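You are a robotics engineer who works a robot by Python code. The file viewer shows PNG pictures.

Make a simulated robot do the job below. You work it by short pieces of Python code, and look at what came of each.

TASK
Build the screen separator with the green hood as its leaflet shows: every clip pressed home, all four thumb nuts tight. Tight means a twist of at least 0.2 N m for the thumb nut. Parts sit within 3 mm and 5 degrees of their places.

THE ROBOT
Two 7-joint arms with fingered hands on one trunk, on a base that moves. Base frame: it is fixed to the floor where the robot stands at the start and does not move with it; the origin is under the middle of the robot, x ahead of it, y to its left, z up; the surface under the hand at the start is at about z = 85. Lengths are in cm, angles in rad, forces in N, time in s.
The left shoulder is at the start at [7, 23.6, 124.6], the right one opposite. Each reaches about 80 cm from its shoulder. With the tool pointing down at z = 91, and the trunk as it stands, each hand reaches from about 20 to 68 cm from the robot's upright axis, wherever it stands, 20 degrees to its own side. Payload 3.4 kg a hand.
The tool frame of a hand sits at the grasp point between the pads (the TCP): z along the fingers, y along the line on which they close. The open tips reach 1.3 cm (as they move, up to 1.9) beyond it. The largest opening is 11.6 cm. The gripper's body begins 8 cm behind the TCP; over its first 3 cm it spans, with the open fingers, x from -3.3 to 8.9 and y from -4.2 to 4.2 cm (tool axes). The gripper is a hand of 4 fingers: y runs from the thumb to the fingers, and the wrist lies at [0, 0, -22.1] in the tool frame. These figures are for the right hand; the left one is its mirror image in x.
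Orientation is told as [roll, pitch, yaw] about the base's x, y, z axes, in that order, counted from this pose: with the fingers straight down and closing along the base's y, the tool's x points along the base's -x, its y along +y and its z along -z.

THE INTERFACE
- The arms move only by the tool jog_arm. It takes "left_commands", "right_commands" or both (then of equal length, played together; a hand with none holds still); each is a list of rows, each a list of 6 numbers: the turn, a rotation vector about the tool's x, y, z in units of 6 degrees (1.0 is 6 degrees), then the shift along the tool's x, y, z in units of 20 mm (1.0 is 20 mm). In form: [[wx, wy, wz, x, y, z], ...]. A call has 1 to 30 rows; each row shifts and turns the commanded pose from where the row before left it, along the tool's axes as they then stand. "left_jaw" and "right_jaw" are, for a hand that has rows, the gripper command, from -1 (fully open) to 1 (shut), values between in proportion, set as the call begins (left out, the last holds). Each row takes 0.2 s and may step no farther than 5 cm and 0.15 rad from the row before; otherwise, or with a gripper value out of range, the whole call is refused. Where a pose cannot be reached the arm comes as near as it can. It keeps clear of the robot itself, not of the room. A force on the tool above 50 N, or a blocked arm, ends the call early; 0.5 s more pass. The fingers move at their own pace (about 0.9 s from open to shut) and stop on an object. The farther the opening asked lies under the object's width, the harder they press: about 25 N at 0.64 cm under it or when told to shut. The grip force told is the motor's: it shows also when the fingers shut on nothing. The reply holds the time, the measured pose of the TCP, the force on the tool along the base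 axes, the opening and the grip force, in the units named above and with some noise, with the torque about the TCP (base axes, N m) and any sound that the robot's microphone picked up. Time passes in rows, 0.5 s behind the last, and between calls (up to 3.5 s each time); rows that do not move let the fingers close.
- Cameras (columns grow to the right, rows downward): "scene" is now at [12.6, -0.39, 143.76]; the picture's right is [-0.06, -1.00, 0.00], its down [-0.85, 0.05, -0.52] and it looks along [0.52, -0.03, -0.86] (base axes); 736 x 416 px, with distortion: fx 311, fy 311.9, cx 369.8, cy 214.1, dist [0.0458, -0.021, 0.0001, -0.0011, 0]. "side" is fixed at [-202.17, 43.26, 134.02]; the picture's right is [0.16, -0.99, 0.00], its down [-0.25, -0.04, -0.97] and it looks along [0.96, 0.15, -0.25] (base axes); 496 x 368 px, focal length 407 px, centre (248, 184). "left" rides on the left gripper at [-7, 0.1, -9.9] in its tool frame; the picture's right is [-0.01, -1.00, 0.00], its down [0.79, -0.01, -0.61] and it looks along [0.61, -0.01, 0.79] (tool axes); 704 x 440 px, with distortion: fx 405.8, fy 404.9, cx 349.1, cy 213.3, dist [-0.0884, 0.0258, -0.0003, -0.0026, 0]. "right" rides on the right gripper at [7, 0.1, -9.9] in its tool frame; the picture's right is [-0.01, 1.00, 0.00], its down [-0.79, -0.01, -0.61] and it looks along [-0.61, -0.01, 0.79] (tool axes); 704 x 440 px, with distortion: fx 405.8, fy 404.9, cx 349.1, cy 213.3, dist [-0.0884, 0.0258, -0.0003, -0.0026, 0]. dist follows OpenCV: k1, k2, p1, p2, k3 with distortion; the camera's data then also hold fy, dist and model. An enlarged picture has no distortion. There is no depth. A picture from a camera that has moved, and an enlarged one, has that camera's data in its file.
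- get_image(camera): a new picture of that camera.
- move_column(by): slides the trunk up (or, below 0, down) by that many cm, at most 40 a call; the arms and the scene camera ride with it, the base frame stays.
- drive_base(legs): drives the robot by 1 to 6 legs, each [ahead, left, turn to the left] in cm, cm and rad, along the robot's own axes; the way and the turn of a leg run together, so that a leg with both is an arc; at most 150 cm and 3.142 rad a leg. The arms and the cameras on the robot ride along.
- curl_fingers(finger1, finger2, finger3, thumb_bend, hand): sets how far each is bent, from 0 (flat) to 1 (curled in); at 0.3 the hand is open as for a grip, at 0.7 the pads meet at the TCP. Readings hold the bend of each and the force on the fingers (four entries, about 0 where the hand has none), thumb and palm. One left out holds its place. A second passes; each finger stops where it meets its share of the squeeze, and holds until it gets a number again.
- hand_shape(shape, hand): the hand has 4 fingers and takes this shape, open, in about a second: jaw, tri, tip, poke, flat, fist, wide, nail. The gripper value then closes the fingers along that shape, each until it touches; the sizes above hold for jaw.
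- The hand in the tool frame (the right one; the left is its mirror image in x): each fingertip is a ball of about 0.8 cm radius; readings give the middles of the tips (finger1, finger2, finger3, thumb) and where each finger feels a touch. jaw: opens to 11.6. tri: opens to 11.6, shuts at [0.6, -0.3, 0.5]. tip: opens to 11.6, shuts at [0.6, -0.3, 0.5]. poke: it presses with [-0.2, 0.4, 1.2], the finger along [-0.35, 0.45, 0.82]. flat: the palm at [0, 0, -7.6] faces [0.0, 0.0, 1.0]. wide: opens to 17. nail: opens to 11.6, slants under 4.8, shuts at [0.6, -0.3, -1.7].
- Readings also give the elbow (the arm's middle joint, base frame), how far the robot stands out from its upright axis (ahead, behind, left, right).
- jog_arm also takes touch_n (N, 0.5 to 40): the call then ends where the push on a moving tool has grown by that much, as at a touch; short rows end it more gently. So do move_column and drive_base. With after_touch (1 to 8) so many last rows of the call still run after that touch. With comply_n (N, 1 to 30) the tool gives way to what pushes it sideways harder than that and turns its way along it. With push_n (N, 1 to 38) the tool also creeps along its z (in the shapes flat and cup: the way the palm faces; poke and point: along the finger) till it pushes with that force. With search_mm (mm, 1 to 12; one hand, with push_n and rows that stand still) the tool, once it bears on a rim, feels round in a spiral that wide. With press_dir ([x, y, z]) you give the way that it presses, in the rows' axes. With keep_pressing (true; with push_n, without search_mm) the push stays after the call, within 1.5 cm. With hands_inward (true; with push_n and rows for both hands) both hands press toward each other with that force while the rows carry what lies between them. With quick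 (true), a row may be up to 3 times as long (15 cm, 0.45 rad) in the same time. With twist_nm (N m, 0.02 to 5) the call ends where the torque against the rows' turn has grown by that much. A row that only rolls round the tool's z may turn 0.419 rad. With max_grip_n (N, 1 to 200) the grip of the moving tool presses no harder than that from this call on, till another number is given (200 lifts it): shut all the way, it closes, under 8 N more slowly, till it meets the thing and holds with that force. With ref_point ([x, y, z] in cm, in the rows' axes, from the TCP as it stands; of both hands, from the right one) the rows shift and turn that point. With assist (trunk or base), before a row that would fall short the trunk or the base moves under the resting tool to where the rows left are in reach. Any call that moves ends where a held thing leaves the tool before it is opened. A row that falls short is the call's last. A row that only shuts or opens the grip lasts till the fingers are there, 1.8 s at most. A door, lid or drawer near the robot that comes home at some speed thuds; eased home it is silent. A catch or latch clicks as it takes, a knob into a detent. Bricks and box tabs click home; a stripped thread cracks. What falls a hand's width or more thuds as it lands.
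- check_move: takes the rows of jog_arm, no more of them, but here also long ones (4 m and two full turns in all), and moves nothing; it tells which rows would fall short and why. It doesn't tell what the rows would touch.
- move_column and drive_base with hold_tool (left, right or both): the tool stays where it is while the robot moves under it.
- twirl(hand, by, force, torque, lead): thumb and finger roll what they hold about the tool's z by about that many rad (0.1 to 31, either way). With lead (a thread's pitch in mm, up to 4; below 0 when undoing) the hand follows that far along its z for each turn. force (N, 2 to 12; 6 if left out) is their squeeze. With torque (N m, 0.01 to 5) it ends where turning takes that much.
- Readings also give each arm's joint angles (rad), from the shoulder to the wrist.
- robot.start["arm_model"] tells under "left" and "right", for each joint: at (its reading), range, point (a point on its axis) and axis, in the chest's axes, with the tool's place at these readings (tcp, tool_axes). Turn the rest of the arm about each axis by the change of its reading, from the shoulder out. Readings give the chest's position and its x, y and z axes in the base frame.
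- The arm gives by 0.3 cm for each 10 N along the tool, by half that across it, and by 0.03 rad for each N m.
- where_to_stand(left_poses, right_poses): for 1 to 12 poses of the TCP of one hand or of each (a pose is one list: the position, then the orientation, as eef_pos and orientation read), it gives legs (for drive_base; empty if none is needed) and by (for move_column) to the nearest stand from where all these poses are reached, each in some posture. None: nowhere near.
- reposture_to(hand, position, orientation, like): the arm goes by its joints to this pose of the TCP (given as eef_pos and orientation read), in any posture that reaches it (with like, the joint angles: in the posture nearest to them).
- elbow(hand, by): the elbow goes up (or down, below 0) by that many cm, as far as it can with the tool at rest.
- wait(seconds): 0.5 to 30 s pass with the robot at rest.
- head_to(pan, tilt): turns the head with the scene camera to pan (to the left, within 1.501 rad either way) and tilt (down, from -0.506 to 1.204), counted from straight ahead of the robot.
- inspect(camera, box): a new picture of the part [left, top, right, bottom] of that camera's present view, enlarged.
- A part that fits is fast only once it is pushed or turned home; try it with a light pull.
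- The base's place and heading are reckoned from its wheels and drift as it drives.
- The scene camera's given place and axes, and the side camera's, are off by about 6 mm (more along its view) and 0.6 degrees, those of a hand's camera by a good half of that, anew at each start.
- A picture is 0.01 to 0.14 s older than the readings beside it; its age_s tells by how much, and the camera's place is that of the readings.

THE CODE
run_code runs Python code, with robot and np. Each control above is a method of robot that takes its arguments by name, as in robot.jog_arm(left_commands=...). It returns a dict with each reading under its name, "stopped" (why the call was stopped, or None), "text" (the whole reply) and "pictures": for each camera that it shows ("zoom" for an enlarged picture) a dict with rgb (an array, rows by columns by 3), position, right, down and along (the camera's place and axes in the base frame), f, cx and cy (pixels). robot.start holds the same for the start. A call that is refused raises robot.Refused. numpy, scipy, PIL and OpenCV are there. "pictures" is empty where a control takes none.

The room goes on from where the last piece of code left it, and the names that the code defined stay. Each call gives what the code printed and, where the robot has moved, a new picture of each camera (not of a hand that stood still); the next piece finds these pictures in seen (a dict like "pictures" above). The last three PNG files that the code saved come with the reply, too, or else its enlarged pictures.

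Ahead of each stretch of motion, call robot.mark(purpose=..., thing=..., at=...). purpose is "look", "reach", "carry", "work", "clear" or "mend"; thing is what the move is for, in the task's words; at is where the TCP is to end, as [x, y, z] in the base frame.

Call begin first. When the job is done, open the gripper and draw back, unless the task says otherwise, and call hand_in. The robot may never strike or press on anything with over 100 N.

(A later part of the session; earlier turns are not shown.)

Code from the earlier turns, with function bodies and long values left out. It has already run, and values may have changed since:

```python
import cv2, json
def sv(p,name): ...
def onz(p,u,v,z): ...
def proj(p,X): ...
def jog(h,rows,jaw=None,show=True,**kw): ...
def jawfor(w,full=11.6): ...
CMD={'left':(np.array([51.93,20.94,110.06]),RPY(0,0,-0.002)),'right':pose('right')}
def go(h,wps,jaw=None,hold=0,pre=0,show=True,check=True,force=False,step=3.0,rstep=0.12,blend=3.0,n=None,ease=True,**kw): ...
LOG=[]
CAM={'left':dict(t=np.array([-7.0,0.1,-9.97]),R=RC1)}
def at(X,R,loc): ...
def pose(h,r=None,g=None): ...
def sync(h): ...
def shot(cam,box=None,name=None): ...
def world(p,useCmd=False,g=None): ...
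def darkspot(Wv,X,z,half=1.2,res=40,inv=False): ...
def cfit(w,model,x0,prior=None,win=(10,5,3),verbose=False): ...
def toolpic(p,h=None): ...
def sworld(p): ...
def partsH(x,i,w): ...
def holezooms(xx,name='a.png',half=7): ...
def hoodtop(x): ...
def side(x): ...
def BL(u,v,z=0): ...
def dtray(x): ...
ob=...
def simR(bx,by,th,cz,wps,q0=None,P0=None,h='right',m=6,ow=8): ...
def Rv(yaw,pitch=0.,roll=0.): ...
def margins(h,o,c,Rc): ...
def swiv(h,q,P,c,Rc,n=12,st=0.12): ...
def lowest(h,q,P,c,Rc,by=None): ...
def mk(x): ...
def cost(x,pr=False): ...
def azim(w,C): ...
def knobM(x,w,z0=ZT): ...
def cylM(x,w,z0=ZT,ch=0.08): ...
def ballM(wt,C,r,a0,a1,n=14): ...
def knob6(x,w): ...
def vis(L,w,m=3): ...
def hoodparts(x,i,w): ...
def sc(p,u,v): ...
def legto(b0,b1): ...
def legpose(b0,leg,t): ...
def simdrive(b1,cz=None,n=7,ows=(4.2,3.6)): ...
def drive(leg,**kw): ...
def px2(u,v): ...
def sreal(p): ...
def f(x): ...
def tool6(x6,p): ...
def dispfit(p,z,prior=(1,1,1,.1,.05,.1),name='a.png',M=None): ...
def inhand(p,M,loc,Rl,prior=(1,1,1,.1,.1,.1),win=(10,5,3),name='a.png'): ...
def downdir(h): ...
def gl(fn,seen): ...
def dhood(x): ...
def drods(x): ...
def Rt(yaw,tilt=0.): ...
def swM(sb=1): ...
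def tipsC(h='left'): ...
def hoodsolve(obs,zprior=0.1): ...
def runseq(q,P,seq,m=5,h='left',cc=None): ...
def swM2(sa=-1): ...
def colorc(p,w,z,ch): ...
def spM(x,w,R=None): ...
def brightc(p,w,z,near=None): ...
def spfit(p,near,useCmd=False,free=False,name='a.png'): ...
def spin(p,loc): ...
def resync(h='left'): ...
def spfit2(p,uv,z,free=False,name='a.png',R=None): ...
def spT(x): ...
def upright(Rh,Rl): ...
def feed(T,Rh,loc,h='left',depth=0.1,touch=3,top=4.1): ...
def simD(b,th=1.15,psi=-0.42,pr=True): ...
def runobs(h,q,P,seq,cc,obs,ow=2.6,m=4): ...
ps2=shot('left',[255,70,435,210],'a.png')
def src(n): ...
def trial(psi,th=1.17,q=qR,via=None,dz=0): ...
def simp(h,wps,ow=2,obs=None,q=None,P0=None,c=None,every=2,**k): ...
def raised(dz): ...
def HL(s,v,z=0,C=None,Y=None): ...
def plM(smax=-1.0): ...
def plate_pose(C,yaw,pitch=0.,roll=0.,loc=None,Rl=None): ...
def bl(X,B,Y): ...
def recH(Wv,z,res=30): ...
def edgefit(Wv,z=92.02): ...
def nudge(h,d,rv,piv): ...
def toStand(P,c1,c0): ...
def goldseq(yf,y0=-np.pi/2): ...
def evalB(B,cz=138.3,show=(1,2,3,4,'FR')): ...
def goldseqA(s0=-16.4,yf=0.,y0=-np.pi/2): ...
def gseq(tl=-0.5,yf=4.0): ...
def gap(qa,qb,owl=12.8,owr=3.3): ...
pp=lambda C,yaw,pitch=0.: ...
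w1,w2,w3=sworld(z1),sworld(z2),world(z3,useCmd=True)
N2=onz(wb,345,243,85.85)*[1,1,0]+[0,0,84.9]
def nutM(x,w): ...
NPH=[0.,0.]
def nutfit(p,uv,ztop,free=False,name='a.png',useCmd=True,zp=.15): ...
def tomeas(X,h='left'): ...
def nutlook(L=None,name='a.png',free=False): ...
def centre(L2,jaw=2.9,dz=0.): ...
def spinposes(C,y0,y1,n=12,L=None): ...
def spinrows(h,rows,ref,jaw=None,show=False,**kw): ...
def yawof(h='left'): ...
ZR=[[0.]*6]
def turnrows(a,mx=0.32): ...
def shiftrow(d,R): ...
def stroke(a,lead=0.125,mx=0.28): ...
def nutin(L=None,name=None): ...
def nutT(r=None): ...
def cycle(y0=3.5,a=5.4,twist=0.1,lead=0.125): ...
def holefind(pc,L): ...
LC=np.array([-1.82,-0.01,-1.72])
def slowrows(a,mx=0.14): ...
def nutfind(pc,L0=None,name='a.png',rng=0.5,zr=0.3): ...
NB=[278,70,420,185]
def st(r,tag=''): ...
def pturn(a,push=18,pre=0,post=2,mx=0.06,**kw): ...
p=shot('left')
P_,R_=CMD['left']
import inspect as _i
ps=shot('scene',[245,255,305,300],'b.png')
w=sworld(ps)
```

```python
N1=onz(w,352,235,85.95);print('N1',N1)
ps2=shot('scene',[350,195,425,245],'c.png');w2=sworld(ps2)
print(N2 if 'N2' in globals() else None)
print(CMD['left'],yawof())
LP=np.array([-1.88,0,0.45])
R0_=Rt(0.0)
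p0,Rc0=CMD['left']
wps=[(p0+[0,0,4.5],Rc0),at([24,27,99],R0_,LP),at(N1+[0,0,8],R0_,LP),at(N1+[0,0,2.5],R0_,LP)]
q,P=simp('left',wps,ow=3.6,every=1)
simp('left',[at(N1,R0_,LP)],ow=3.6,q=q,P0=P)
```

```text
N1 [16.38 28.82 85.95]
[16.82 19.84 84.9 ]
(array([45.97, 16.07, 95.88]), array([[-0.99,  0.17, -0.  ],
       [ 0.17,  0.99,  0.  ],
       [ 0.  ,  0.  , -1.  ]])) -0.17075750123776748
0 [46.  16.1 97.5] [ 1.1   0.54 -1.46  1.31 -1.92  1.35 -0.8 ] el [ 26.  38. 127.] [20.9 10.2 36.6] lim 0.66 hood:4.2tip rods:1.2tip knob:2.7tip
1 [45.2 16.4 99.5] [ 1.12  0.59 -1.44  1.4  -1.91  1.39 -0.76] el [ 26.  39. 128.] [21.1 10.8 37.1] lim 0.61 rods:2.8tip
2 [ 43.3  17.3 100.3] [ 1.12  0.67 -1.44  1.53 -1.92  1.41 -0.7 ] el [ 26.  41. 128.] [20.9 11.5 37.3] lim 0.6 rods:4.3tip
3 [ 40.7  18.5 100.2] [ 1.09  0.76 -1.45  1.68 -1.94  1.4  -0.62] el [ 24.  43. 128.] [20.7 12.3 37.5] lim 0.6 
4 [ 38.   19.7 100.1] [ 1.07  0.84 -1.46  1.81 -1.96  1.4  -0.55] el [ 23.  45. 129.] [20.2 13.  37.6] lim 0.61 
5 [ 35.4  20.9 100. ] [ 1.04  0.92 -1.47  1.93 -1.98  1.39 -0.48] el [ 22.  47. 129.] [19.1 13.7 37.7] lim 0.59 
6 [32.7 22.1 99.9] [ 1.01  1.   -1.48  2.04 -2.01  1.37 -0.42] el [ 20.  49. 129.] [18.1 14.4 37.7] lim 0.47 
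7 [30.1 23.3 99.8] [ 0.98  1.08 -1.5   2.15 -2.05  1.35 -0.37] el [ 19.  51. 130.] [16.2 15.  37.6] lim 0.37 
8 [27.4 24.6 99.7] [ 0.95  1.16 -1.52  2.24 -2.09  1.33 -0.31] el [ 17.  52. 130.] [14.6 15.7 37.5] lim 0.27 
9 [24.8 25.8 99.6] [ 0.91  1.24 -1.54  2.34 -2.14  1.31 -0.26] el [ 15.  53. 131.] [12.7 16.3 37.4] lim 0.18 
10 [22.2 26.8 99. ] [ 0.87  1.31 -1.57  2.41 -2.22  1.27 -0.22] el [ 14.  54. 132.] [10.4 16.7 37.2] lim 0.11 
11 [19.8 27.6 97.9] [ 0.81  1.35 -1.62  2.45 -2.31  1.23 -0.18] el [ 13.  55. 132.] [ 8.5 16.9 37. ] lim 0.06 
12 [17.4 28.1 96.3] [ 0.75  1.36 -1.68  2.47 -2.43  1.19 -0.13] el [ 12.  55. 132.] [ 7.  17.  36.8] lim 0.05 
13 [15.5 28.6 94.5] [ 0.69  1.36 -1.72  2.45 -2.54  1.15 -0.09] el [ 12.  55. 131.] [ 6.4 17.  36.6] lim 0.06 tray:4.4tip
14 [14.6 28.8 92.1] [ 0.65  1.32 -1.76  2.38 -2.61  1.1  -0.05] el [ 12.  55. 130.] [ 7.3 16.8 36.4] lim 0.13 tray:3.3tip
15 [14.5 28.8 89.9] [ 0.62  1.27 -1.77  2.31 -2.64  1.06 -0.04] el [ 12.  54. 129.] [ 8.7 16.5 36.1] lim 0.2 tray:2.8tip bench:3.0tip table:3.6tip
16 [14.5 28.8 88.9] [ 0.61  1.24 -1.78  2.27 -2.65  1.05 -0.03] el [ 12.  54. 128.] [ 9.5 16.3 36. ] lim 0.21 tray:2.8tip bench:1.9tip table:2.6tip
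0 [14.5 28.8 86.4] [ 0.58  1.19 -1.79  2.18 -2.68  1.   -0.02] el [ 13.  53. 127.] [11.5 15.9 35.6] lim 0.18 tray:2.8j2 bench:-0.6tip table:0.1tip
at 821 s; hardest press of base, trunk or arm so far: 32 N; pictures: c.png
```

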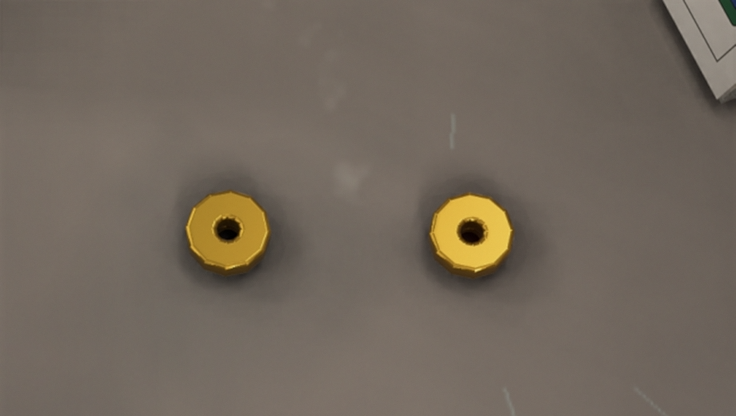

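```python
NA=onz(w2,228,229,85.95);NBB=onz(w2,472,231,85.95);print(NA,NBB)
robot.mark(purpose='clear',thing='thumb nut (near right)',at=[46.0,16.1,97.5])
R=CMD['left'][1]
r=spinrows('left',shiftrow([0,0,0.7],R)+ZR+shiftrow([0,0,0.3],R),LC,jaw=jawfor(3.6))
T,F,nf=st(r,'open');SEAT=LOG[-1];sv(SEAT,'b.png')
p0,Rc0=CMD['left']
wps=[(p0+[0,0,3.0],Rc0),at([33,23.5,98],R0_,LP),at([19.5,28.3,93.0],R0_,LP),at(N1+[0,0,5],R0_,LP),at(N1+[0,0,1.8],R0_,LP)]
q,P=simp('left',wps,ow=3.6,every=1)
```

```text
[30.07  6.96 85.95] [29.98 -0.11 85.95]
open t 822.6 None T -0.029 F [1.2 0.8 0.3] ff [0.1, 0.0, 0.0, 0.0, 0.1, 0.0] open 3.59 yawm -0.175 yawc -0.171 nut (array([-1.93, -0.04,  1.09]), 0.53, 6.12, -0.02)
     tips [-1.91, 2.65, 0.48] [-1.77, -2.63, 0.44] touch None pos [46.18, 16.26, 96.91] M [-0.02, -0.03, -0.01]
0 [46.  16.1 98.4] [ 1.12  0.56 -1.45  1.35 -1.92  1.37 -0.78] el [ 27.  39. 128.] [21.  10.5 36.8] lim 0.64 rods:1.8tip knob:3.6tip
1 [44.4 16.8 99.4] [ 1.12  0.63 -1.45  1.47 -1.92  1.39 -0.72] el [ 26.  40. 128.] [20.9 11.1 37.2] lim 0.62 rods:3.0tip
2 [42.2 18.  99.5] [ 1.09  0.71 -1.45  1.6  -1.94  1.39 -0.64] el [ 25.  42. 128.] [20.7 11.9 37.4] lim 0.62 
3 [39.6 19.2 99.3] [ 1.07  0.8  -1.46  1.73 -1.96  1.38 -0.56] el [ 24.  44. 128.] [20.5 12.6 37.5] lim 0.62 
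4 [37.1 20.5 99. ] [ 1.04  0.88 -1.47  1.85 -1.99  1.37 -0.49] el [ 23.  46. 128.] [19.6 13.3 37.5] lim 0.64 
5 [34.5 21.8 98.8] [ 1.01  0.96 -1.48  1.96 -2.02  1.35 -0.42] el [ 21.  48. 129.] [18.6 14.  37.5] lim 0.55 
6 [32.  23.  98.4] [ 0.97  1.03 -1.5   2.06 -2.05  1.33 -0.36] el [ 20.  50. 129.] [17.3 14.6 37.5] lim 0.45 
7 [29.4 24.1 97.8] [ 0.93  1.1  -1.52  2.14 -2.11  1.3  -0.31] el [ 18.  51. 129.] [15.6 15.2 37.4] lim 0.37 
8 [26.9 25.  96.9] [ 0.89  1.15 -1.55  2.21 -2.17  1.27 -0.27] el [ 17.  52. 130.] [14.  15.6 37.3] lim 0.3 
9 [24.4 25.9 95.9] [ 0.84  1.2  -1.59  2.27 -2.25  1.23 -0.23] el [ 16.  53. 130.] [12.4 16.  37.1] lim 0.24 
10 [21.8 26.8 95. ] [ 0.8   1.25 -1.63  2.32 -2.33  1.2  -0.19] el [ 15.  53. 130.] [10.5 16.3 36.9] lim 0.19 tray:4.3tip
11 [19.3 27.7 94. ] [ 0.74  1.29 -1.67  2.36 -2.42  1.16 -0.15] el [ 14.  54. 130.] [ 8.9 16.6 36.7] lim 0.16 tray:3.3tip
12 [16.9 28.4 92.8] [ 0.68  1.31 -1.72  2.37 -2.53  1.12 -0.1 ] el [ 13.  54. 130.] [ 7.9 16.7 36.5] lim 0.14 tray:2.3tip
13 [15.2 28.7 91. ] [ 0.63  1.29 -1.75  2.34 -2.62  1.08 -0.05] el [ 12.  54. 129.] [ 8.2 16.6 36.2] lim 0.17 tray:2.3tip bench:4.0tip
14 [14.5 28.8 89.2] [ 0.6   1.25 -1.77  2.29 -2.67  1.05 -0.03] el [ 13.  54. 129.] [ 9.1 16.4 36. ] lim 0.2 tray:2.8tip bench:2.2tip table:2.9tip
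15 [14.5 28.8 88.2] [ 0.59  1.23 -1.78  2.25 -2.68  1.04 -0.02] el [ 13.  54. 128.] [ 9.9 16.2 35.8] lim 0.18 tray:2.8j2 bench:1.2tip table:1.9tip
at 823 s; hardest press of base, trunk or arm so far: 32 N; pictures: scene, left, side, a.png, b.png
```

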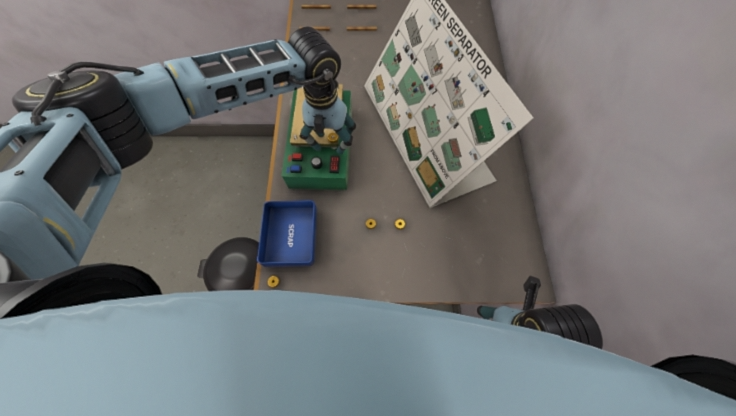

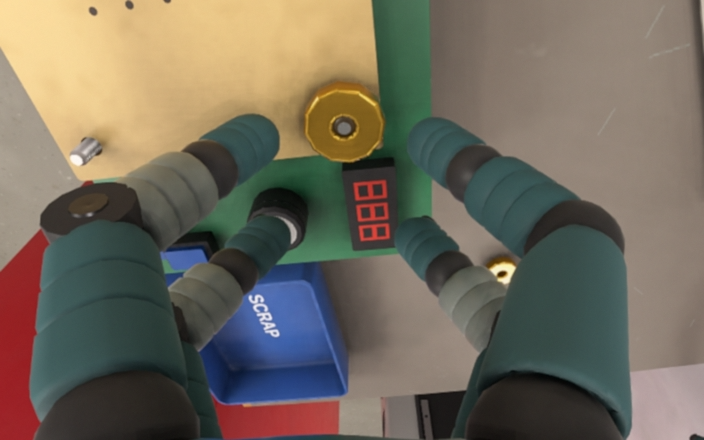

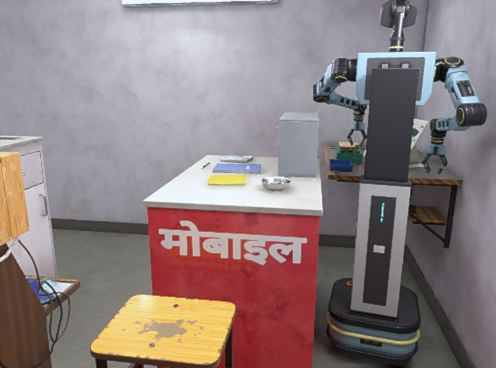

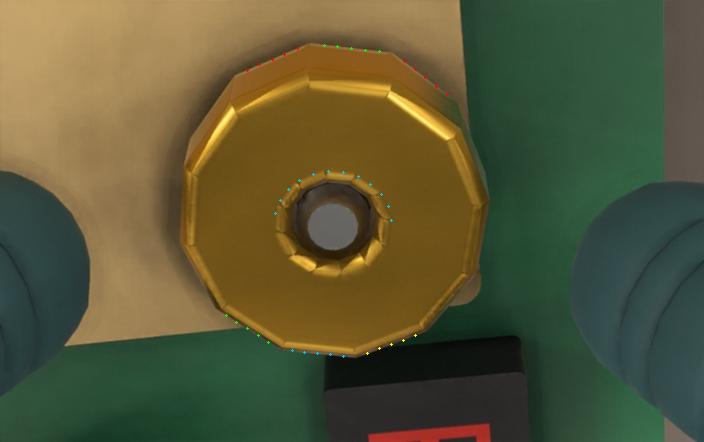

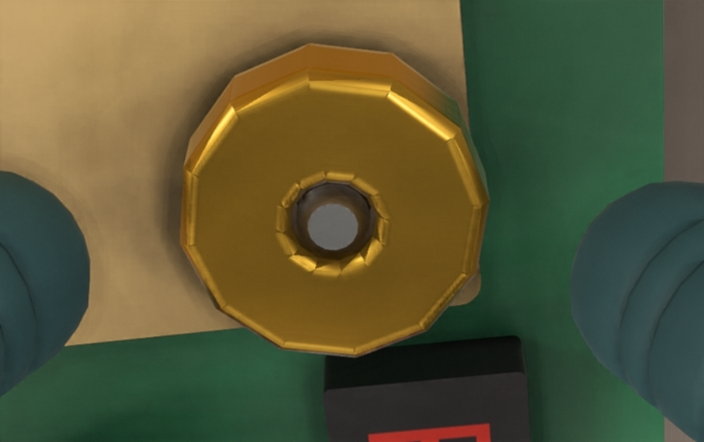

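```python
pr_=shot('left',[30,115,150,190],'b.png');wr=world(pr_,useCmd=True)
pw=world(SEAT,useCmd=True);NRW=CMD['left'][0]+CMD['left'][1]@nf[0];print('NR',NRW,'meas',tomeas(NRW))
robot.mark(purpose='reach',thing='thumb nut (by the tray)',at=[float(v) for v in wps[-1][0]])
r=go('left',wps,hold=1)
pc=shot('left',[270,30,430,150]);P_,R_=CMD['left'];nf=nutfind(pc,L0=R_.T@(N1-P_),rng=0.7);print(nf)
```

```text
NR [47.87 15.71 95.79] meas [47.72 15.8  95.82]
t 827.0 stopped: None | base [-6.85, 8.18, -0.161] chest z 138.09
  left pos [15.08, 29.1, 88.14] ori [-0.006, -0.007, -0.012] F [0.1, 0.4, 0.2] M [0.01, 0.01, -0.01] open 3.53 grip 0.0
    q [0.585, 1.229, -1.784, 2.253, -2.7, 1.031, -0.01] elbow [13.45, 54.17, 127.9] ff [0.0, 0.0, 0.1, 0.0, 0.0, 0.1]
  >> left joints allow a turn about the tool's z of: [3.316, -3.142]
  >> hardest press of base, trunk or arm so far: 32 N
  >> stops so far: 4
    cmd [14.5  28.82 88.2 ] meas-cmd [ 0.12 -0.08 -0.06] [-0.34 -0.4  -0.21]
(array([-1.69,  0.06,  2.19]), 0.59, 5.44, 0.03)
at 827 s; hardest press of base, trunk or arm so far: 32 N; pictures: scene, left, side, b.png, a.png
```

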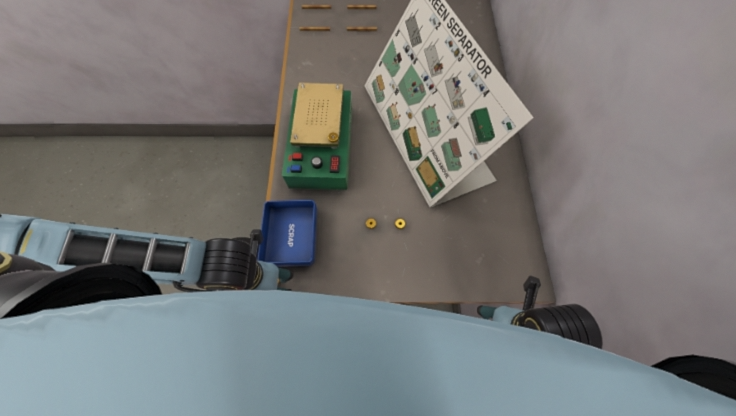

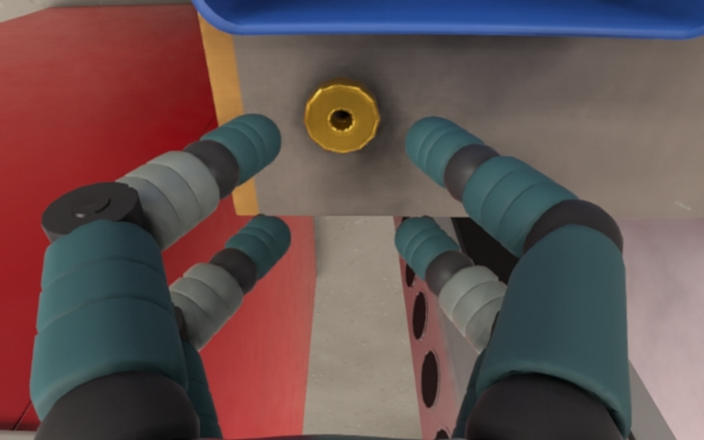

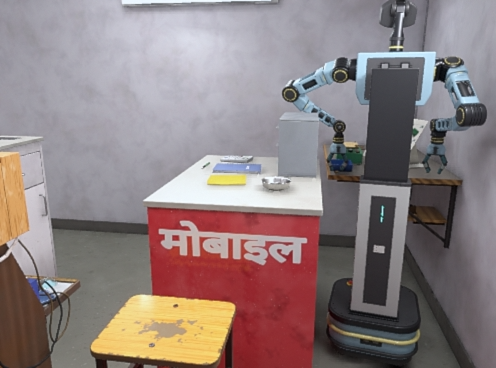

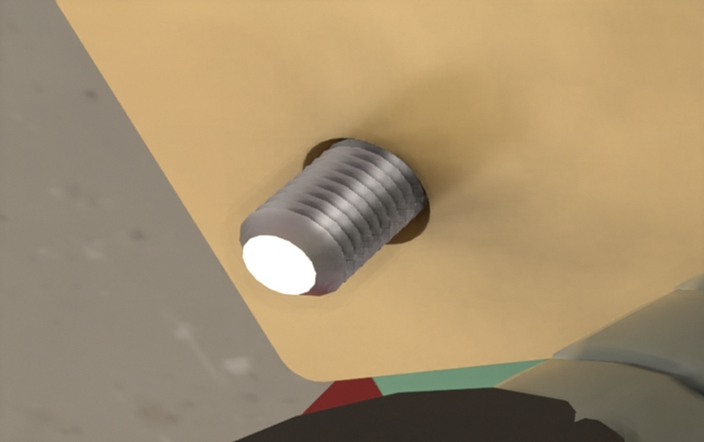

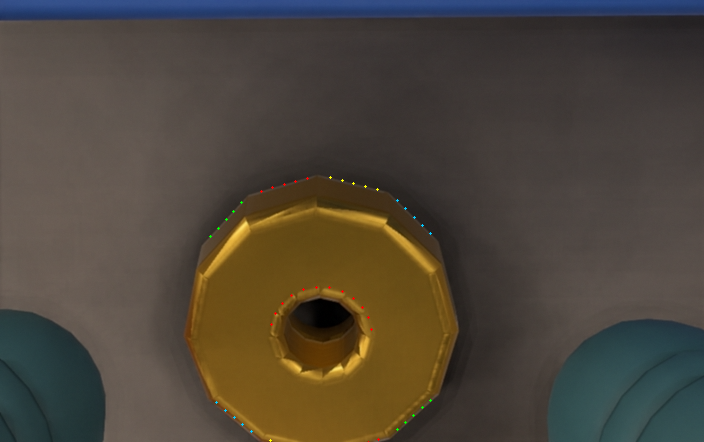

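```python
NLW=onz(wr,279,265,95.9);print('NL',NLW)
nf=nutfind(shot('left',[270,55,412,170]),L0=nf[0]);print(nf)
d=nf[0]-np.array([-1.86,0,0.4]);P_,R_=CMD['left']
robot.mark(purpose='reach',thing='thumb nut (by the tray)',at=[float(v) for v in P_+R_@d])
rows=shiftrow(R_@np.array([d[0]/2,d[1]/2,0.65]),R_)*2+[[0,0,0,0,0,0.07]]*6
r=jog('left',rows,None,True,touch_n=3);sync('left')
T,F,nf=st(r,'down');print(CMD['left'][0])
```

```text
NL [48.26 24.33 95.9 ]
(array([-1.72,  0.06,  2.1 ]), 0.25, 6.29, 0.03)
t 829.1 stopped: stopped in row 7 (left hand): the force on the tool changed by as much as was asked; the commanded pose now lies on the row's line, as far along as the tool got | base [-6.85, 8.18, -0.161] chest z 138.09
  left pos [14.86, 29.34, 86.44] ori [-0.007, -0.007, -0.012] F [-0.6, 0.1, 1.8] M [0.01, 0.03, 0.01] open 3.55 grip 0.0
    q [0.562, 1.192, -1.787, 2.19, -2.719, 1.0, -0.002] elbow [13.55, 53.67, 127.08] ff [0.0, 0.1, 0.9, 0.0, 0.1, 0.0]
  >> left_touch: [-, -, [2.16, -2.83, 1.37], -]
  >> left joints allow a turn about the tool's z of: [3.316, -3.665]
  >> hardest press of base, trunk or arm so far: 32 N
  >> stops so far: 4
  >> stopped in row 7 (left hand): the force on the tool changed by as much as was asked; the commanded pose now lies on the row's line, as far along as the tool got
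down t 829.1 stopped in row 7 (left hand): the force on the tool changed by as much as was asked; the commanded pose now lies on the row's line, as far along as the tool got T 0.008 F [-0.6  0.1  1.8] ff [0.0, 0.1, 0.9, 0.0, 0.1, 0.0] open 3.55 yawm -0.012 yawc 0.003 nut (array([-1.85,  0.01,  0.38]), 0.21, 6.22, 0.03)
     tips [-1.91, 2.65, 0.48] [-1.77, -2.63, 0.44] touch [None, None, [2.16, -2.83, 1.37], None] pos [14.86, 29.34, 86.44] M [0.01, 0.03, 0.01]
[14.42 28.85 86.36]
at 829 s; hardest press of base, trunk or arm so far: 32 N; pictures: scene, left, side, a.png
```

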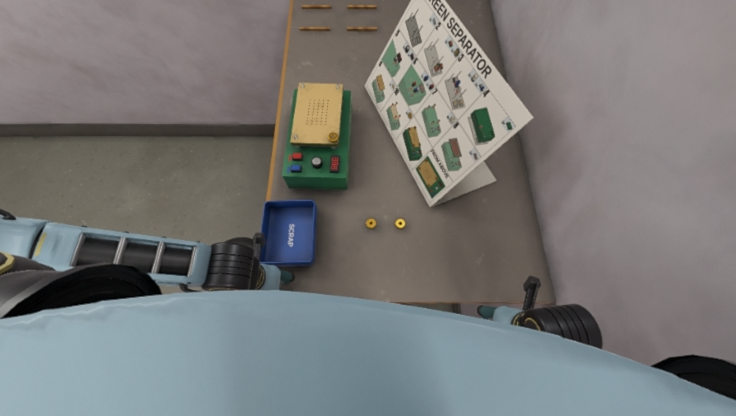

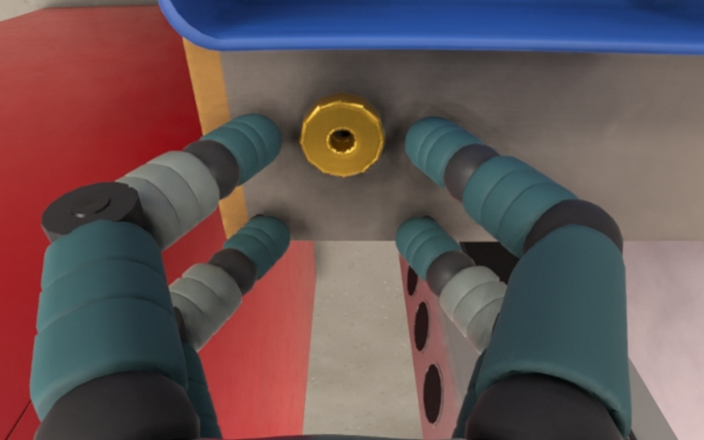

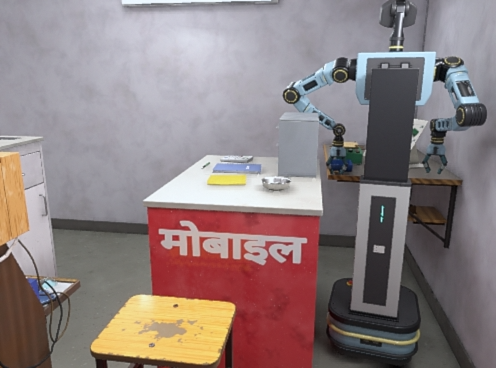

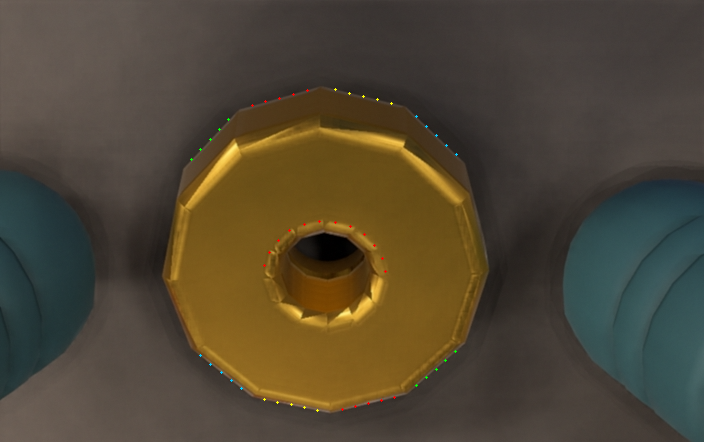

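```python
robot.mark(purpose='carry',thing='thumb nut (by the tray) to the near-left rod',at=[46.4,24.3,98.5])
LC[:]=[-1.86,0,0.45]
r=spinrows('left',ZR*4,LC,jaw=jawfor(1.6),max_grip_n=10)
T,F,nf=st(r,'pinch')
if min(r['left_finger forces'][0],r['left_finger forces'][4])>3:
    r=spinrows('left',shiftrow([0,0,0.6],R_)*2,LC);T,F,nf=st(r,'lift')
```

```text
pinch t 831.0 None T -0.001 F [-0.3 -0.5 -1.4] ff [8.1, 0.0, 0.0, 0.0, 7.9, 0.1] open 1.83 yawm -0.012 yawc 0.003 nut (array([-1.82, -0.03,  0.34]), 0.28, 6.21, 0.15)
     tips [-1.86, 1.81, 0.36] [-1.78, -1.82, 0.32] touch [[-1.7, 1.17, 0.41], None, None, [-2.04, -1.17, 0.46]] pos [14.95, 29.22, 86.36] M [0.01, -0.01, -0.01]
lift t 832.0 None T -0.024 F [ 0.3  0.2 -0.2] ff [6.8, 0.1, 0.0, 0.1, 6.8, 0.0] open 1.78 yawm -0.012 yawc 0.003 nut (array([-1.82, -0.05,  0.37]), 0.28, 6.02, 0.15)
     tips [-1.84, 1.68, 0.49] [-1.78, -1.82, 0.32] touch [[-1.72, 1.2, 0.52], None, None, [-2.05, -1.23, 0.36]] pos [14.99, 29.32, 87.57] M [0.0, -0.02, -0.02]
at 832 s; hardest press of base, trunk or arm so far: 32 N; pictures: scene, left, side, a.png
```

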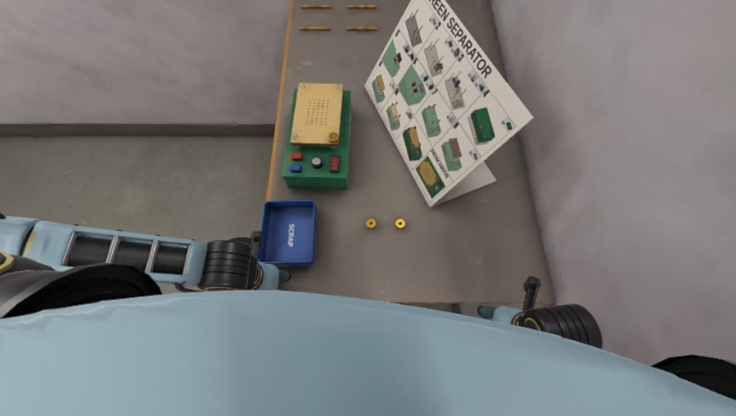

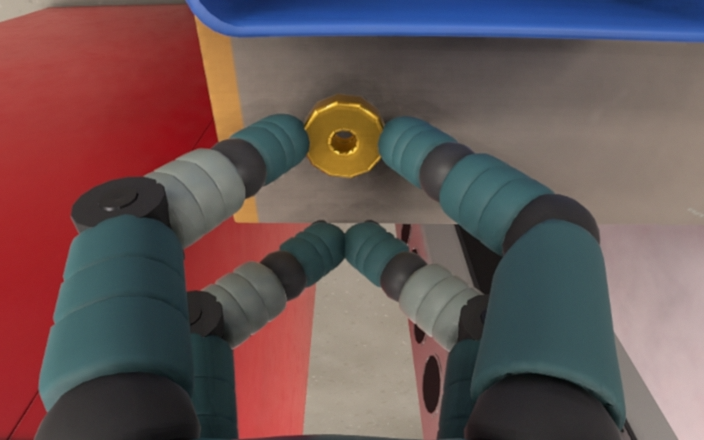

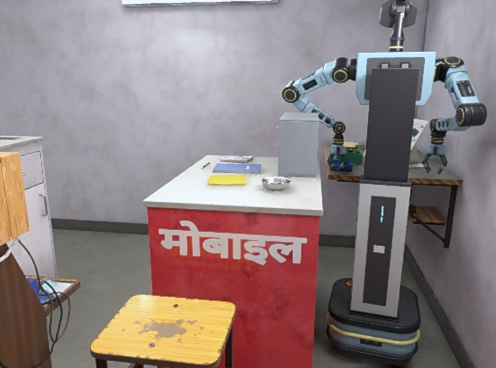

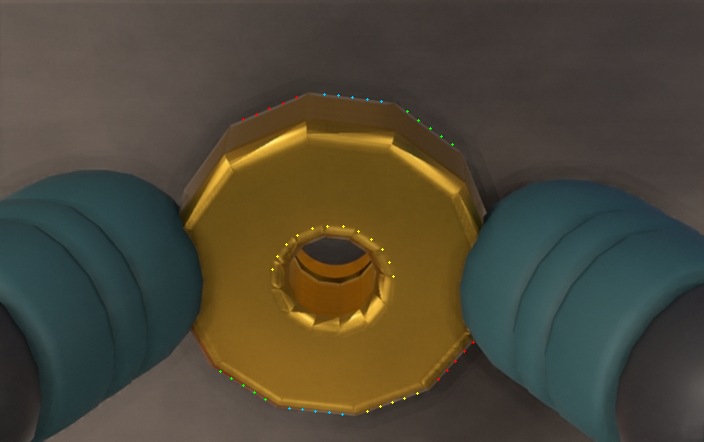

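```python
LH=np.array([-1.82,-0.04,0.36])
p0,Rc0=CMD['left'];Ya=2.7;Ra=Rt(Ya)
Xv=NLW+[0,0,2.0]-1.1*np.array([np.cos(Ya),np.sin(Ya),0])
wps=[at(N1+[0,0,5.5],Rt(0),LH),at([21,28.3,93.5],Rt(0.05),LH),at([35,26,99],Rt(1.1),LH),at(Xv+[0,0,1.2],Rt(Ya-0.15),LH),at(Xv,Ra,LH)]
q,P=simp('left',wps,ow=2,every=2,rstep=0.135)
for y in (3.5,):
    q2,P2=simp('left',[at(NLW,Rt(y),LH)],ow=3.3,every=20,q=q,P0=P)
for y in (2,0.5,-1,-2.2):
    q2,P2=simp('left',[at(NLW,Rt(y),LH)],ow=3.3,every=20,q=q2,P0=P2)
```

```text
0 [14.5 28.9 89.1] [ 0.6   1.25 -1.77  2.28 -2.66  1.06 -0.03] el [ 12.  54. 128.] [ 9.2 16.3 36. ] lim 0.2 tray:2.8tip bench:2.2tip table:2.8tip
2 [17.3 28.5 93. ] [ 0.69  1.31 -1.7   2.37 -2.5   1.13 -0.08] el [ 13.  55. 130.] [ 8.3 16.7 36.6] lim 0.15 tray:2.4tip
4 [21.6 27.6 94.8] [ 0.77  1.27 -1.61  2.32 -2.33  1.18  0.01] el [ 14.  54. 130.] [10.7 16.5 36.9] lim 0.2 tray:4.0tip
6 [25.3 26.7 96.1] [ 0.82  1.21 -1.53  2.24 -2.21  1.24  0.2 ] el [ 15.  53. 130.] [13.6 16.1 37. ] lim 0.27 
8 [29.  25.7 97.5] [ 0.86  1.15 -1.46  2.15 -2.12  1.3   0.39] el [ 17.  52. 129.] [15.7 15.6 37.2] lim 0.36 
10 [32.7 24.8 98.8] [ 0.9   1.07 -1.39  2.05 -2.05  1.35  0.58] el [ 19.  51. 129.] [18.2 14.9 37.3] lim 0.47 
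12 [36.  24.2 99.4] [ 0.92  1.   -1.35  1.93 -2.01  1.39  0.77] el [ 20.  49. 128.] [19.7 14.3 37.3] lim 0.58 
14 [38.9 23.9 99.4] [ 0.93  0.93 -1.31  1.8  -1.99  1.41  0.96] el [ 21.  48. 128.] [21.  13.7 37.2] lim 0.6 
16 [41.9 23.7 99.4] [ 0.95  0.85 -1.28  1.67 -1.98  1.42  1.14] el [ 22.  46. 127.] [21.4 13.  37. ] lim 0.58 
18 [44.9 23.4 99.4] [ 0.97  0.77 -1.25  1.52 -1.98  1.44  1.32] el [ 23.  44. 127.] [21.7 12.3 36.8] lim 0.57 rods:2.5tip
20 [47.9 23.1 99.4] [ 0.99  0.68 -1.22  1.35 -1.99  1.45  1.5 ] el [ 25.  42. 126.] [22.1 11.5 36.6] lim 0.56 rods:2.7tip
22 [50.4 22.9 99.1] [ 1.02  0.59 -1.2   1.18 -2.    1.44  1.67] el [ 26.  40. 126.] [22.4 10.6 36.4] lim 0.56 rods:2.1tip
24 [50.9 23.  98.3] [ 1.01  0.57 -1.19  1.13 -2.02  1.43  1.78] el [ 26.  39. 126.] [22.4 10.3 36.2] lim 0.58 rods:1.4tip
0 [50.8 23.2 98.1] [ 1.    0.57 -1.18  1.13 -2.02  1.43  1.84] el [ 26.  39. 126.] [22.3 10.3 36.1] lim 0.58 rods:1.7tip
8 [50.  24.9 96.3] [ 0.92  0.6  -1.11  1.15 -2.08  1.41  2.55] el [ 24.  40. 125.] [21.9 10.4 35.6] lim 0.45 hood:3.0tip rods:0.7tip
0 [49.9 24.8 96.3] [ 0.92  0.6  -1.11  1.15 -2.07  1.41  2.5 ] el [ 24.  40. 125.] [21.9 10.5 35.6] lim 0.51 hood:3.0tip rods:0.7tip
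14 [49.  22.7 96.3] [ 0.99  0.61 -1.27  1.2  -1.99  1.36  1.15] el [ 25.  40. 126.] [21.9 10.6 36.2] lim 0.64 hood:3.0tip rods:1.4tip knob:3.3tip
0 [48.9 22.7 96.3] [ 1.    0.61 -1.28  1.21 -1.99  1.36  1.09] el [ 25.  40. 126.] [21.9 10.7 36.2] lim 0.65 hood:3.0tip rods:1.5tip knob:3.1tip
13 [46.6 23.5 96.3] [ 1.04  0.71 -1.41  1.35 -1.92  1.31 -0.26] el [ 25.  43. 127.] [22.1 11.8 37. ] lim 0.7 hood:3.0tip rods:0.7tip knob:2.4tip
0 [46.7 23.6 96.3] [ 1.05  0.71 -1.41  1.35 -1.92  1.31 -0.33] el [ 25.  43. 127.] [22.2 11.8 37. ] lim 0.7 hood:3.0tip rods:0.7tip knob:2.3tip
13 [47.3 25.9 96.3] [ 1.11  0.76 -1.51  1.33 -1.84  1.25 -1.81] el [ 25.  44. 129.] [23.1 12.3 37.6] lim 0.76 hood:3.0tip rods:1.2tip knob:3.8tip
0 [47.4 25.9 96.3] [ 1.12  0.75 -1.51  1.32 -1.84  1.25 -1.88] el [ 25.  44. 129.] [23.1 12.3 37.6] lim 0.76 hood:3.0tip rods:1.3tip knob:3.8tip
11 [49.4 25.8 96.3] [ 1.17  0.69 -1.56  1.2  -1.78  1.23 -3.07] el [ 26.  42. 129.] [23.5 11.8 37.7] lim -0.07 hood:3.0tip rods:0.9tip
at 832 s; hardest press of base, trunk or arm so far: 32 N; pictures: none, as the robot has not moved
```

```python
r=go('left',wps,hold=1,rstep=0.135)
pc=shot('left',[268,40,432,180]);nf=nutfind(pc,L0=LH);print(nf)
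w=world(pc,useCmd=True);print(proj(w,NLW));sv(pc,'b.png')
```

```text
t 838.2 stopped: None | base [-6.85, 8.18, -0.161] chest z 138.11
  left pos [51.22, 23.15, 98.48] ori [0.002, 0.005, 2.688] F [-0.3, -0.6, 0.0] M [-0.03, -0.03, 0.03] open 1.83 grip 9.3
    q [0.983, 0.597, -1.161, 1.192, -2.035, 1.436, 1.803] elbow [25.93, 40.27, 125.81] ff [8.0, 0.0, 0.0, 0.0, 8.1, 0.0]
  >> left_touch: [[-1.85, 1.09, 0.4], -, -, [-1.99, -1.13, 0.41]]
  >> left joints allow a turn about the tool's z of: [4.887, -1.222]
  >> hardest press of base, trunk or arm so far: 32 N
  >> stops so far: 4
    cmd [50.89 23.05 98.26] meas-cmd [-0.08  0.04  0.22] [-0.23 -0.21 -0.21]
(array([-1.79, -0.08,  0.46]), 0.4, 5.77, 0.31)
[[335.22 133.76]]
at 838 s; hardest press of base, trunk or arm so far: 32 N; pictures: scene, left, side, a.png, b.png
```

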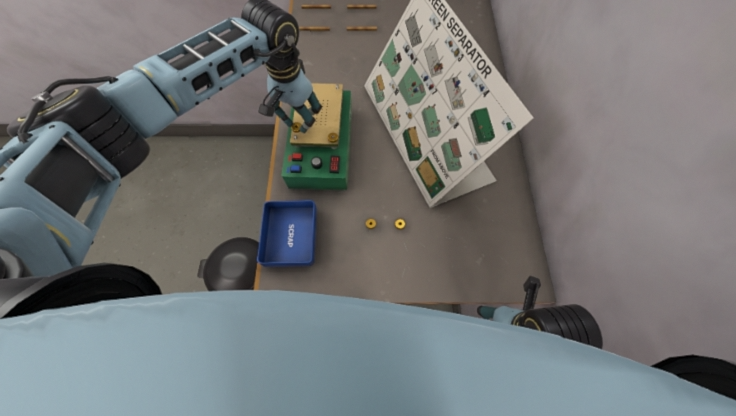

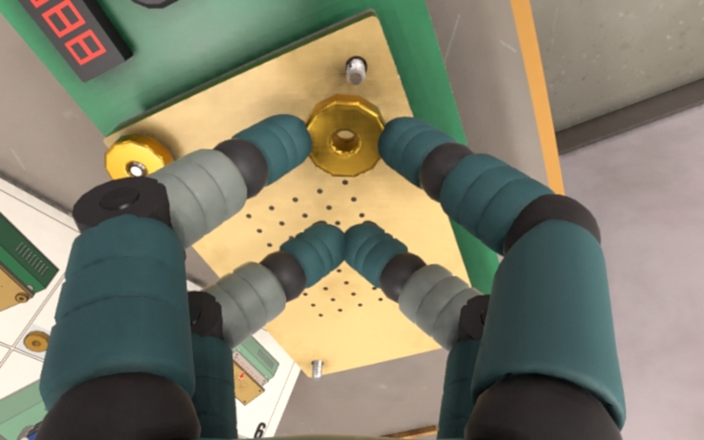

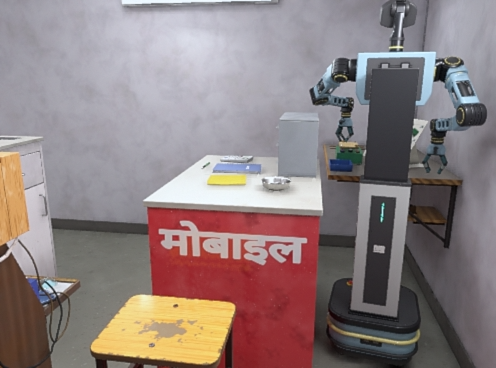

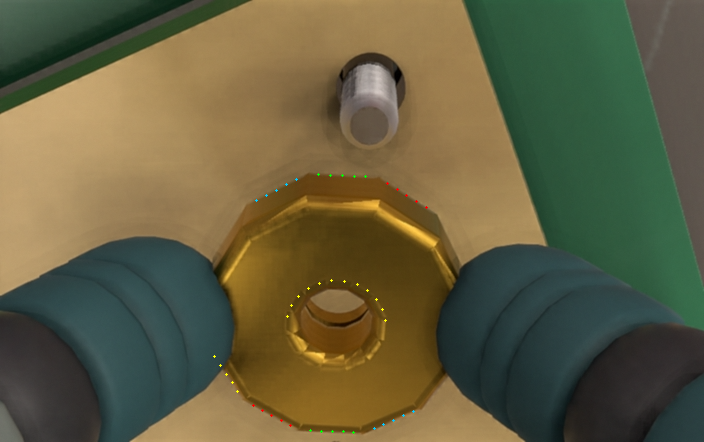

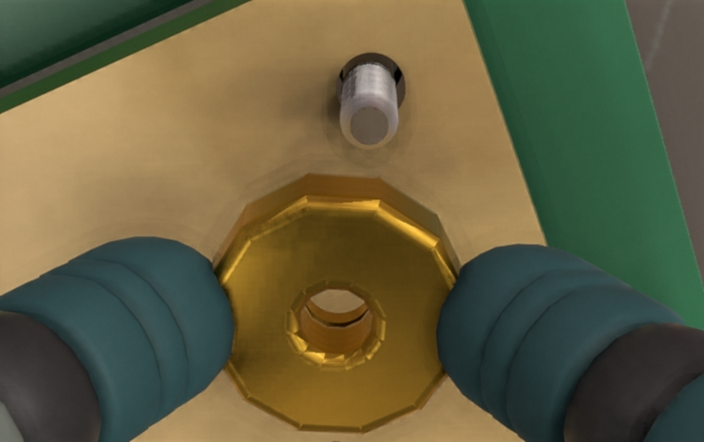

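```python
def rodtool(pc,u,v,zt):
    q=toolpic(pc,'left');return onz(q,u,v,zt)
def nutz(L,z):
    c=CAM['left']['t'];return c+(L-c)*(z-c[2])/(L[2]-c[2])
def seatnut(Xm,LH):
    """Xm: rod tip in the measured frame. Over it, check by the readings, then down to a touch."""
    P_,R_=CMD['left']
    T_=Xm+[0,0,1.45]
    r=go('left',[at(T_,R_,LH)],hold=1,step=0.5,show=False)
    pm,Rm=pose('left');e=T_-(pm+Rm@LH);print('err',e)
    rows=shiftrow([e[0],e[1],-0.15],R_)+[[0,0,0,0,0,0.075]]*9
    r=jog('left',rows,None,False,touch_n=2.5);sync('left')
    pm,Rm=pose('left');print('nut top over rod tip',pm+Rm@LH-Xm)
    return r
pm,Rm=pose('left');rt=rodtool(pc,369.5,125.5,pm[2]-95.93);Xm=pm+Rm@rt;LH=nutz(nf[0],0.4);print(rt,Xm,LH)
robot.mark(purpose='carry',thing='thumb nut onto the near-left rod',at=[float(v) for v in at(Xm+[0,0,0.5],CMD['left'][1],LH)[0]])
r=seatnut(Xm,LH)
T,F,nf=st(r,'down')
```

```text
[-2.94 -0.38  2.55] [48.32 24.69 95.91] [-1.82 -0.08  0.4 ]
err [-0.08 -0.01 -0.1 ]
nut top over rod tip [-0.1  -0.18  0.18]
down t 842.2 stopped in row 10 (left hand): the force on the tool changed by as much as was asked; the commanded pose now lies on the row's line, as far along as the tool got T -0.025 F [ 0.6  0.  -0.5] ff [8.6, 0.0, 0.1, 0.0, 8.5, 0.0] open 1.82 yawm 2.687 yawc 2.698 nut (array([-1.74, -0.11,  0.45]), 0.58, 5.47, 0.32)
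     tips [-1.95, 1.6, 0.39] [-1.83, -1.75, 0.41] touch [[-1.73, 1.11, 0.4], None, None, [-1.88, -1.33, 0.35]] pos [50.25, 23.73, 96.5] M [-0.01, -0.02, -0.03]
at 842 s; hardest press of base, trunk or arm so far: 32 N; pictures: scene, left, side, a.png
```

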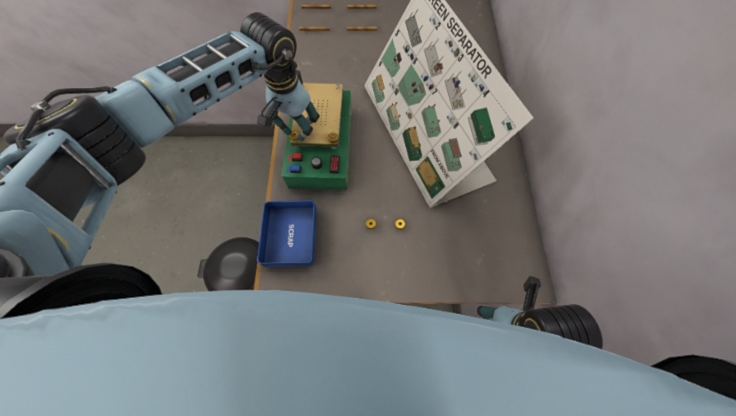

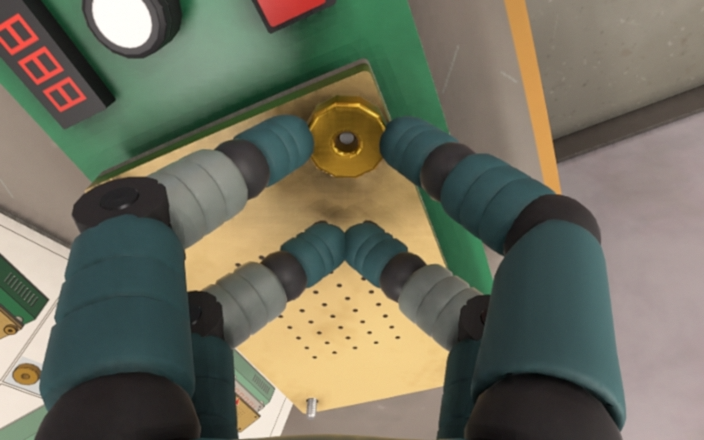

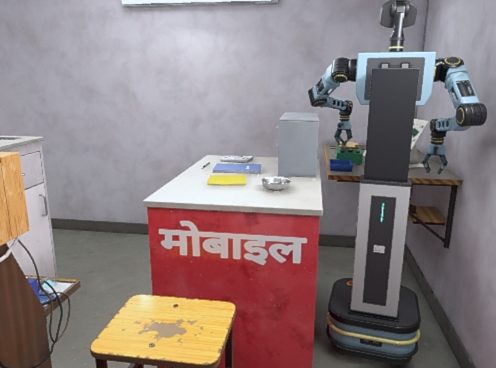

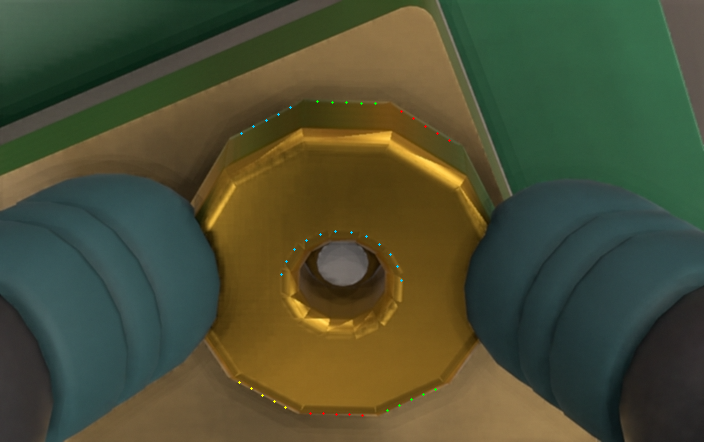

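```python
def tipdepth(pc,L):
    """height of the nut's top over the rod's tip, from the parallax of the grey tip face"""
    q=toolpic(pc,'left');c=proj(q,L)[0];im=cv2.GaussianBlur(np.asarray(pc['rgb']).astype(np.float32),(0,0),1.2)
    sc=np.linalg.norm(proj(q,L+[0,1,0])[0]-c);yy,xx=np.mgrid[:im.shape[0],:im.shape[1]]
    mx=im.max(2);mn=im.min(2);m=((xx-c[0])**2+(yy-c[1])**2<(0.42*sc)**2)&((mx-mn)/(mx+1)<0.22)
    if m.sum()<50: return None
    lv=np.percentile(mx[m],70);m&=(mx>0.82*lv)
    m=cv2.morphologyEx(m.astype(np.uint8),cv2.MORPH_OPEN,np.ones((5,5),np.uint8))
    n,lab,s_,cen=cv2.connectedComponentsWithStats(m);k=1+np.argmax(s_[1:,4]);M=lab==k
    wd=s_[k,2];u=s_[k,0]+wd/2-.5;vb=s_[k,1]+s_[k,3]-.5;v=vb-0.19*sc*0.95
    zs=np.linspace(-.5,1,151);vv=proj(q,L[None]+zs[:,None]*[0,0,1])[:,1]
    return round(float(zs[np.argmin(np.abs(vv-v))]),2),round(float(u-c[0]),1),int(wd),int(s_[k,3])
pc=LOG[-1];print(tipdepth(pc,nf[0]))
for i in range(len(LOG)-30,len(LOG)):
    p=LOG[i]
    if p['cam']=='left' and p['r']['left_opening']>2.5 and p['r']['left_shape']=='tip' and 795<p['r']['time']<823 and p['rgb'].shape[1]==704 and p['f']>1900 and p['f']<2100:
        L0=[-1.85,0,p['r']['left_eef_pos'][2]-95.8];n_=nutfind(p,L0=L0,name=None);print(i,p['r']['time'],n_,tipdepth(p,n_[0]),round(p['r']['left_eef_pos'][2]-n_[0][2],2))
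w=world(pc,useCmd=True);P_,R_=pc['cmd']['left'];NPH[0]=nf[3];NPH[1]=np.radians(azim(w,P_+R_@nf[0]))
x,e,n=cfit(w,lambda x:nutM(x,w),[*(P_+R_@nf[0]),0,0,nf[3]],prior=np.array([1,1,.2,.3,.3,1]),win=(5,3));print(R_.T@(x[:3]-P_),R_.T@np.r_[x[3:5],0],e)
```

```text
(0.43, 1.2, 46, 38)
[-1.75 -0.11  0.44] [-0.02 -0.01 -0.  ] 0.47
at 842 s; hardest press of base, trunk or arm so far: 32 N; pictures: none, as the robot has not moved
```

```python
for i in range(len(LOG)-34,len(LOG)):
    p=LOG[i]
    if p['cam']=='left' and p['r']['left_opening']>2.5 and 795<p['r']['time']<823:
        L0=[-1.85,0,p['r']['left_eef_pos'][2]-95.8]
        try:
            n_=nutfind(p,L0=L0,name=None);print(i,round(p['f']),p['r']['time'],n_,tipdepth(p,n_[0]),round(p['r']['left_eef_pos'][2]-n_[0][2],2))
        except Exception as e: print(i,'err',e)
print(CMD['left'][0],pose('left')[0])
```

```text
380 1527 795.4 (array([-1.8 , -0.03,  1.06]), 0.29, 6.15, 0.45) (0.0, -0.9, 49, 45) 95.77
381 1527 797.5 (array([-1.73, -0.1 ,  1.01]), 0.26, 5.6, 0.45) (0.0, -0.6, 49, 45) 95.64
382 1527 798.4 (array([-1.82,  0.1 ,  0.43]), 0.21, 5.45, 0.45) (0.0, -0.7, 51, 47) 95.71
385 1527 804.3 (array([-1.86, -0.01,  0.83]), 0.32, 5.69, 0.1) (0.0, -0.3, 50, 47) 95.84
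386 1527 805.7 (array([-1.88,  0.08,  0.44]), 0.11, 5.98, 0.1) (0.01, -0.3, 50, 46) 95.9
387 1527 807.0 (array([-1.97, -0.02,  0.39]), 0.15, 5.96, 0.1) (-0.02, -0.8, 51, 48) 95.84
388 1527 808.4 (array([-1.9 , -0.04,  0.36]), 0.12, 6.01, 0.1) (0.0, -0.2, 51, 47) 95.85
391 1527 814.3 (array([-1.87,  0.04,  0.67]), 0.16, 6.05, 0.08) (0.0, -0.1, 51, 46) 95.77
400 1527 822.6 (array([-1.93, -0.04,  1.09]), 0.55, 6.18, -0.02) (0.01, -0.6, 49, 45) 95.82
numpy/_core/fromnumeric.py:3860: RuntimeWarning: Mean of empty slice.
  return _methods._mean(a, axis=axis, dtype=dtype,
numpy/_core/_methods.py:144: RuntimeWarning: invalid value encountered in scalar divide
  ret = ret.dtype.type(ret / rcount)
401 2172 822.6 (array([-1.85,  0.4 ,  1.21]), nan, 1.56, 0.0) None 95.7
[49.83 23.79 96.66] [49.83 23.66 96.5 ]
at 842 s; hardest press of base, trunk or arm so far: 32 N; pictures: none, as the robot has not moved
```

```python
robot.mark(purpose='work',thing='thumb nut (near left), run down',at=[48.7,26.1,96.3])
def st(r,tag='',full=False):
    T,F=nutT(r);pc=shot('left',NB);nf=nutfind(pc);td=tipdepth(pc,nf[0])
    print(tag,'t',r['time'],(r['stopped'] or '')[:90],'T',round(T,3),'F',F,'ff',r['left_finger forces'],'yaw',round(yawof(),2),'z',r['left_eef_pos'][2],round(CMD['left'][0][2],2),'nut',nf,'depth',td,'j7',r['left_joint angles'][6])
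    if full: print('     tips',r['left_fingertips'][0],r['left_fingertips'][3],'touch',r.get('left_touch'),'pos',r['left_eef_pos'],'M',r['left_moment'])
    return T,F,nf,td
LC[:]=[-1.78,-0.09,0.45];R=CMD['left'][1]
r=spinrows('left',shiftrow([0,-0.08,-0.25],R)+stroke(4.4,0.1),LC,quick=True)
st(r,'end',True)
```

```text
end t 846.4  T 0.025 F [-1.4  2.9  0.4] ff [7.8, 0.0, 0.0, 0.1, 9.6, 0.0] yaw -1.7 z 96.28 96.32 nut (array([-1.67, -0.13,  0.46]), 0.69, 6.31, 0.23) depth (0.29, 0.7, 49, 44) j7 -2.55
     tips [-1.95, 1.6, 0.39] [-1.83, -1.75, 0.41] touch [[-1.81, 1.01, 0.43], None, None, [-1.94, -1.31, 0.44]] pos [49.01, 26.42, 96.28] M [0.0, 0.02, -0.01]
at 846 s; hardest press of base, trunk or arm so far: 32 N; pictures: scene, left, side, a.png
```

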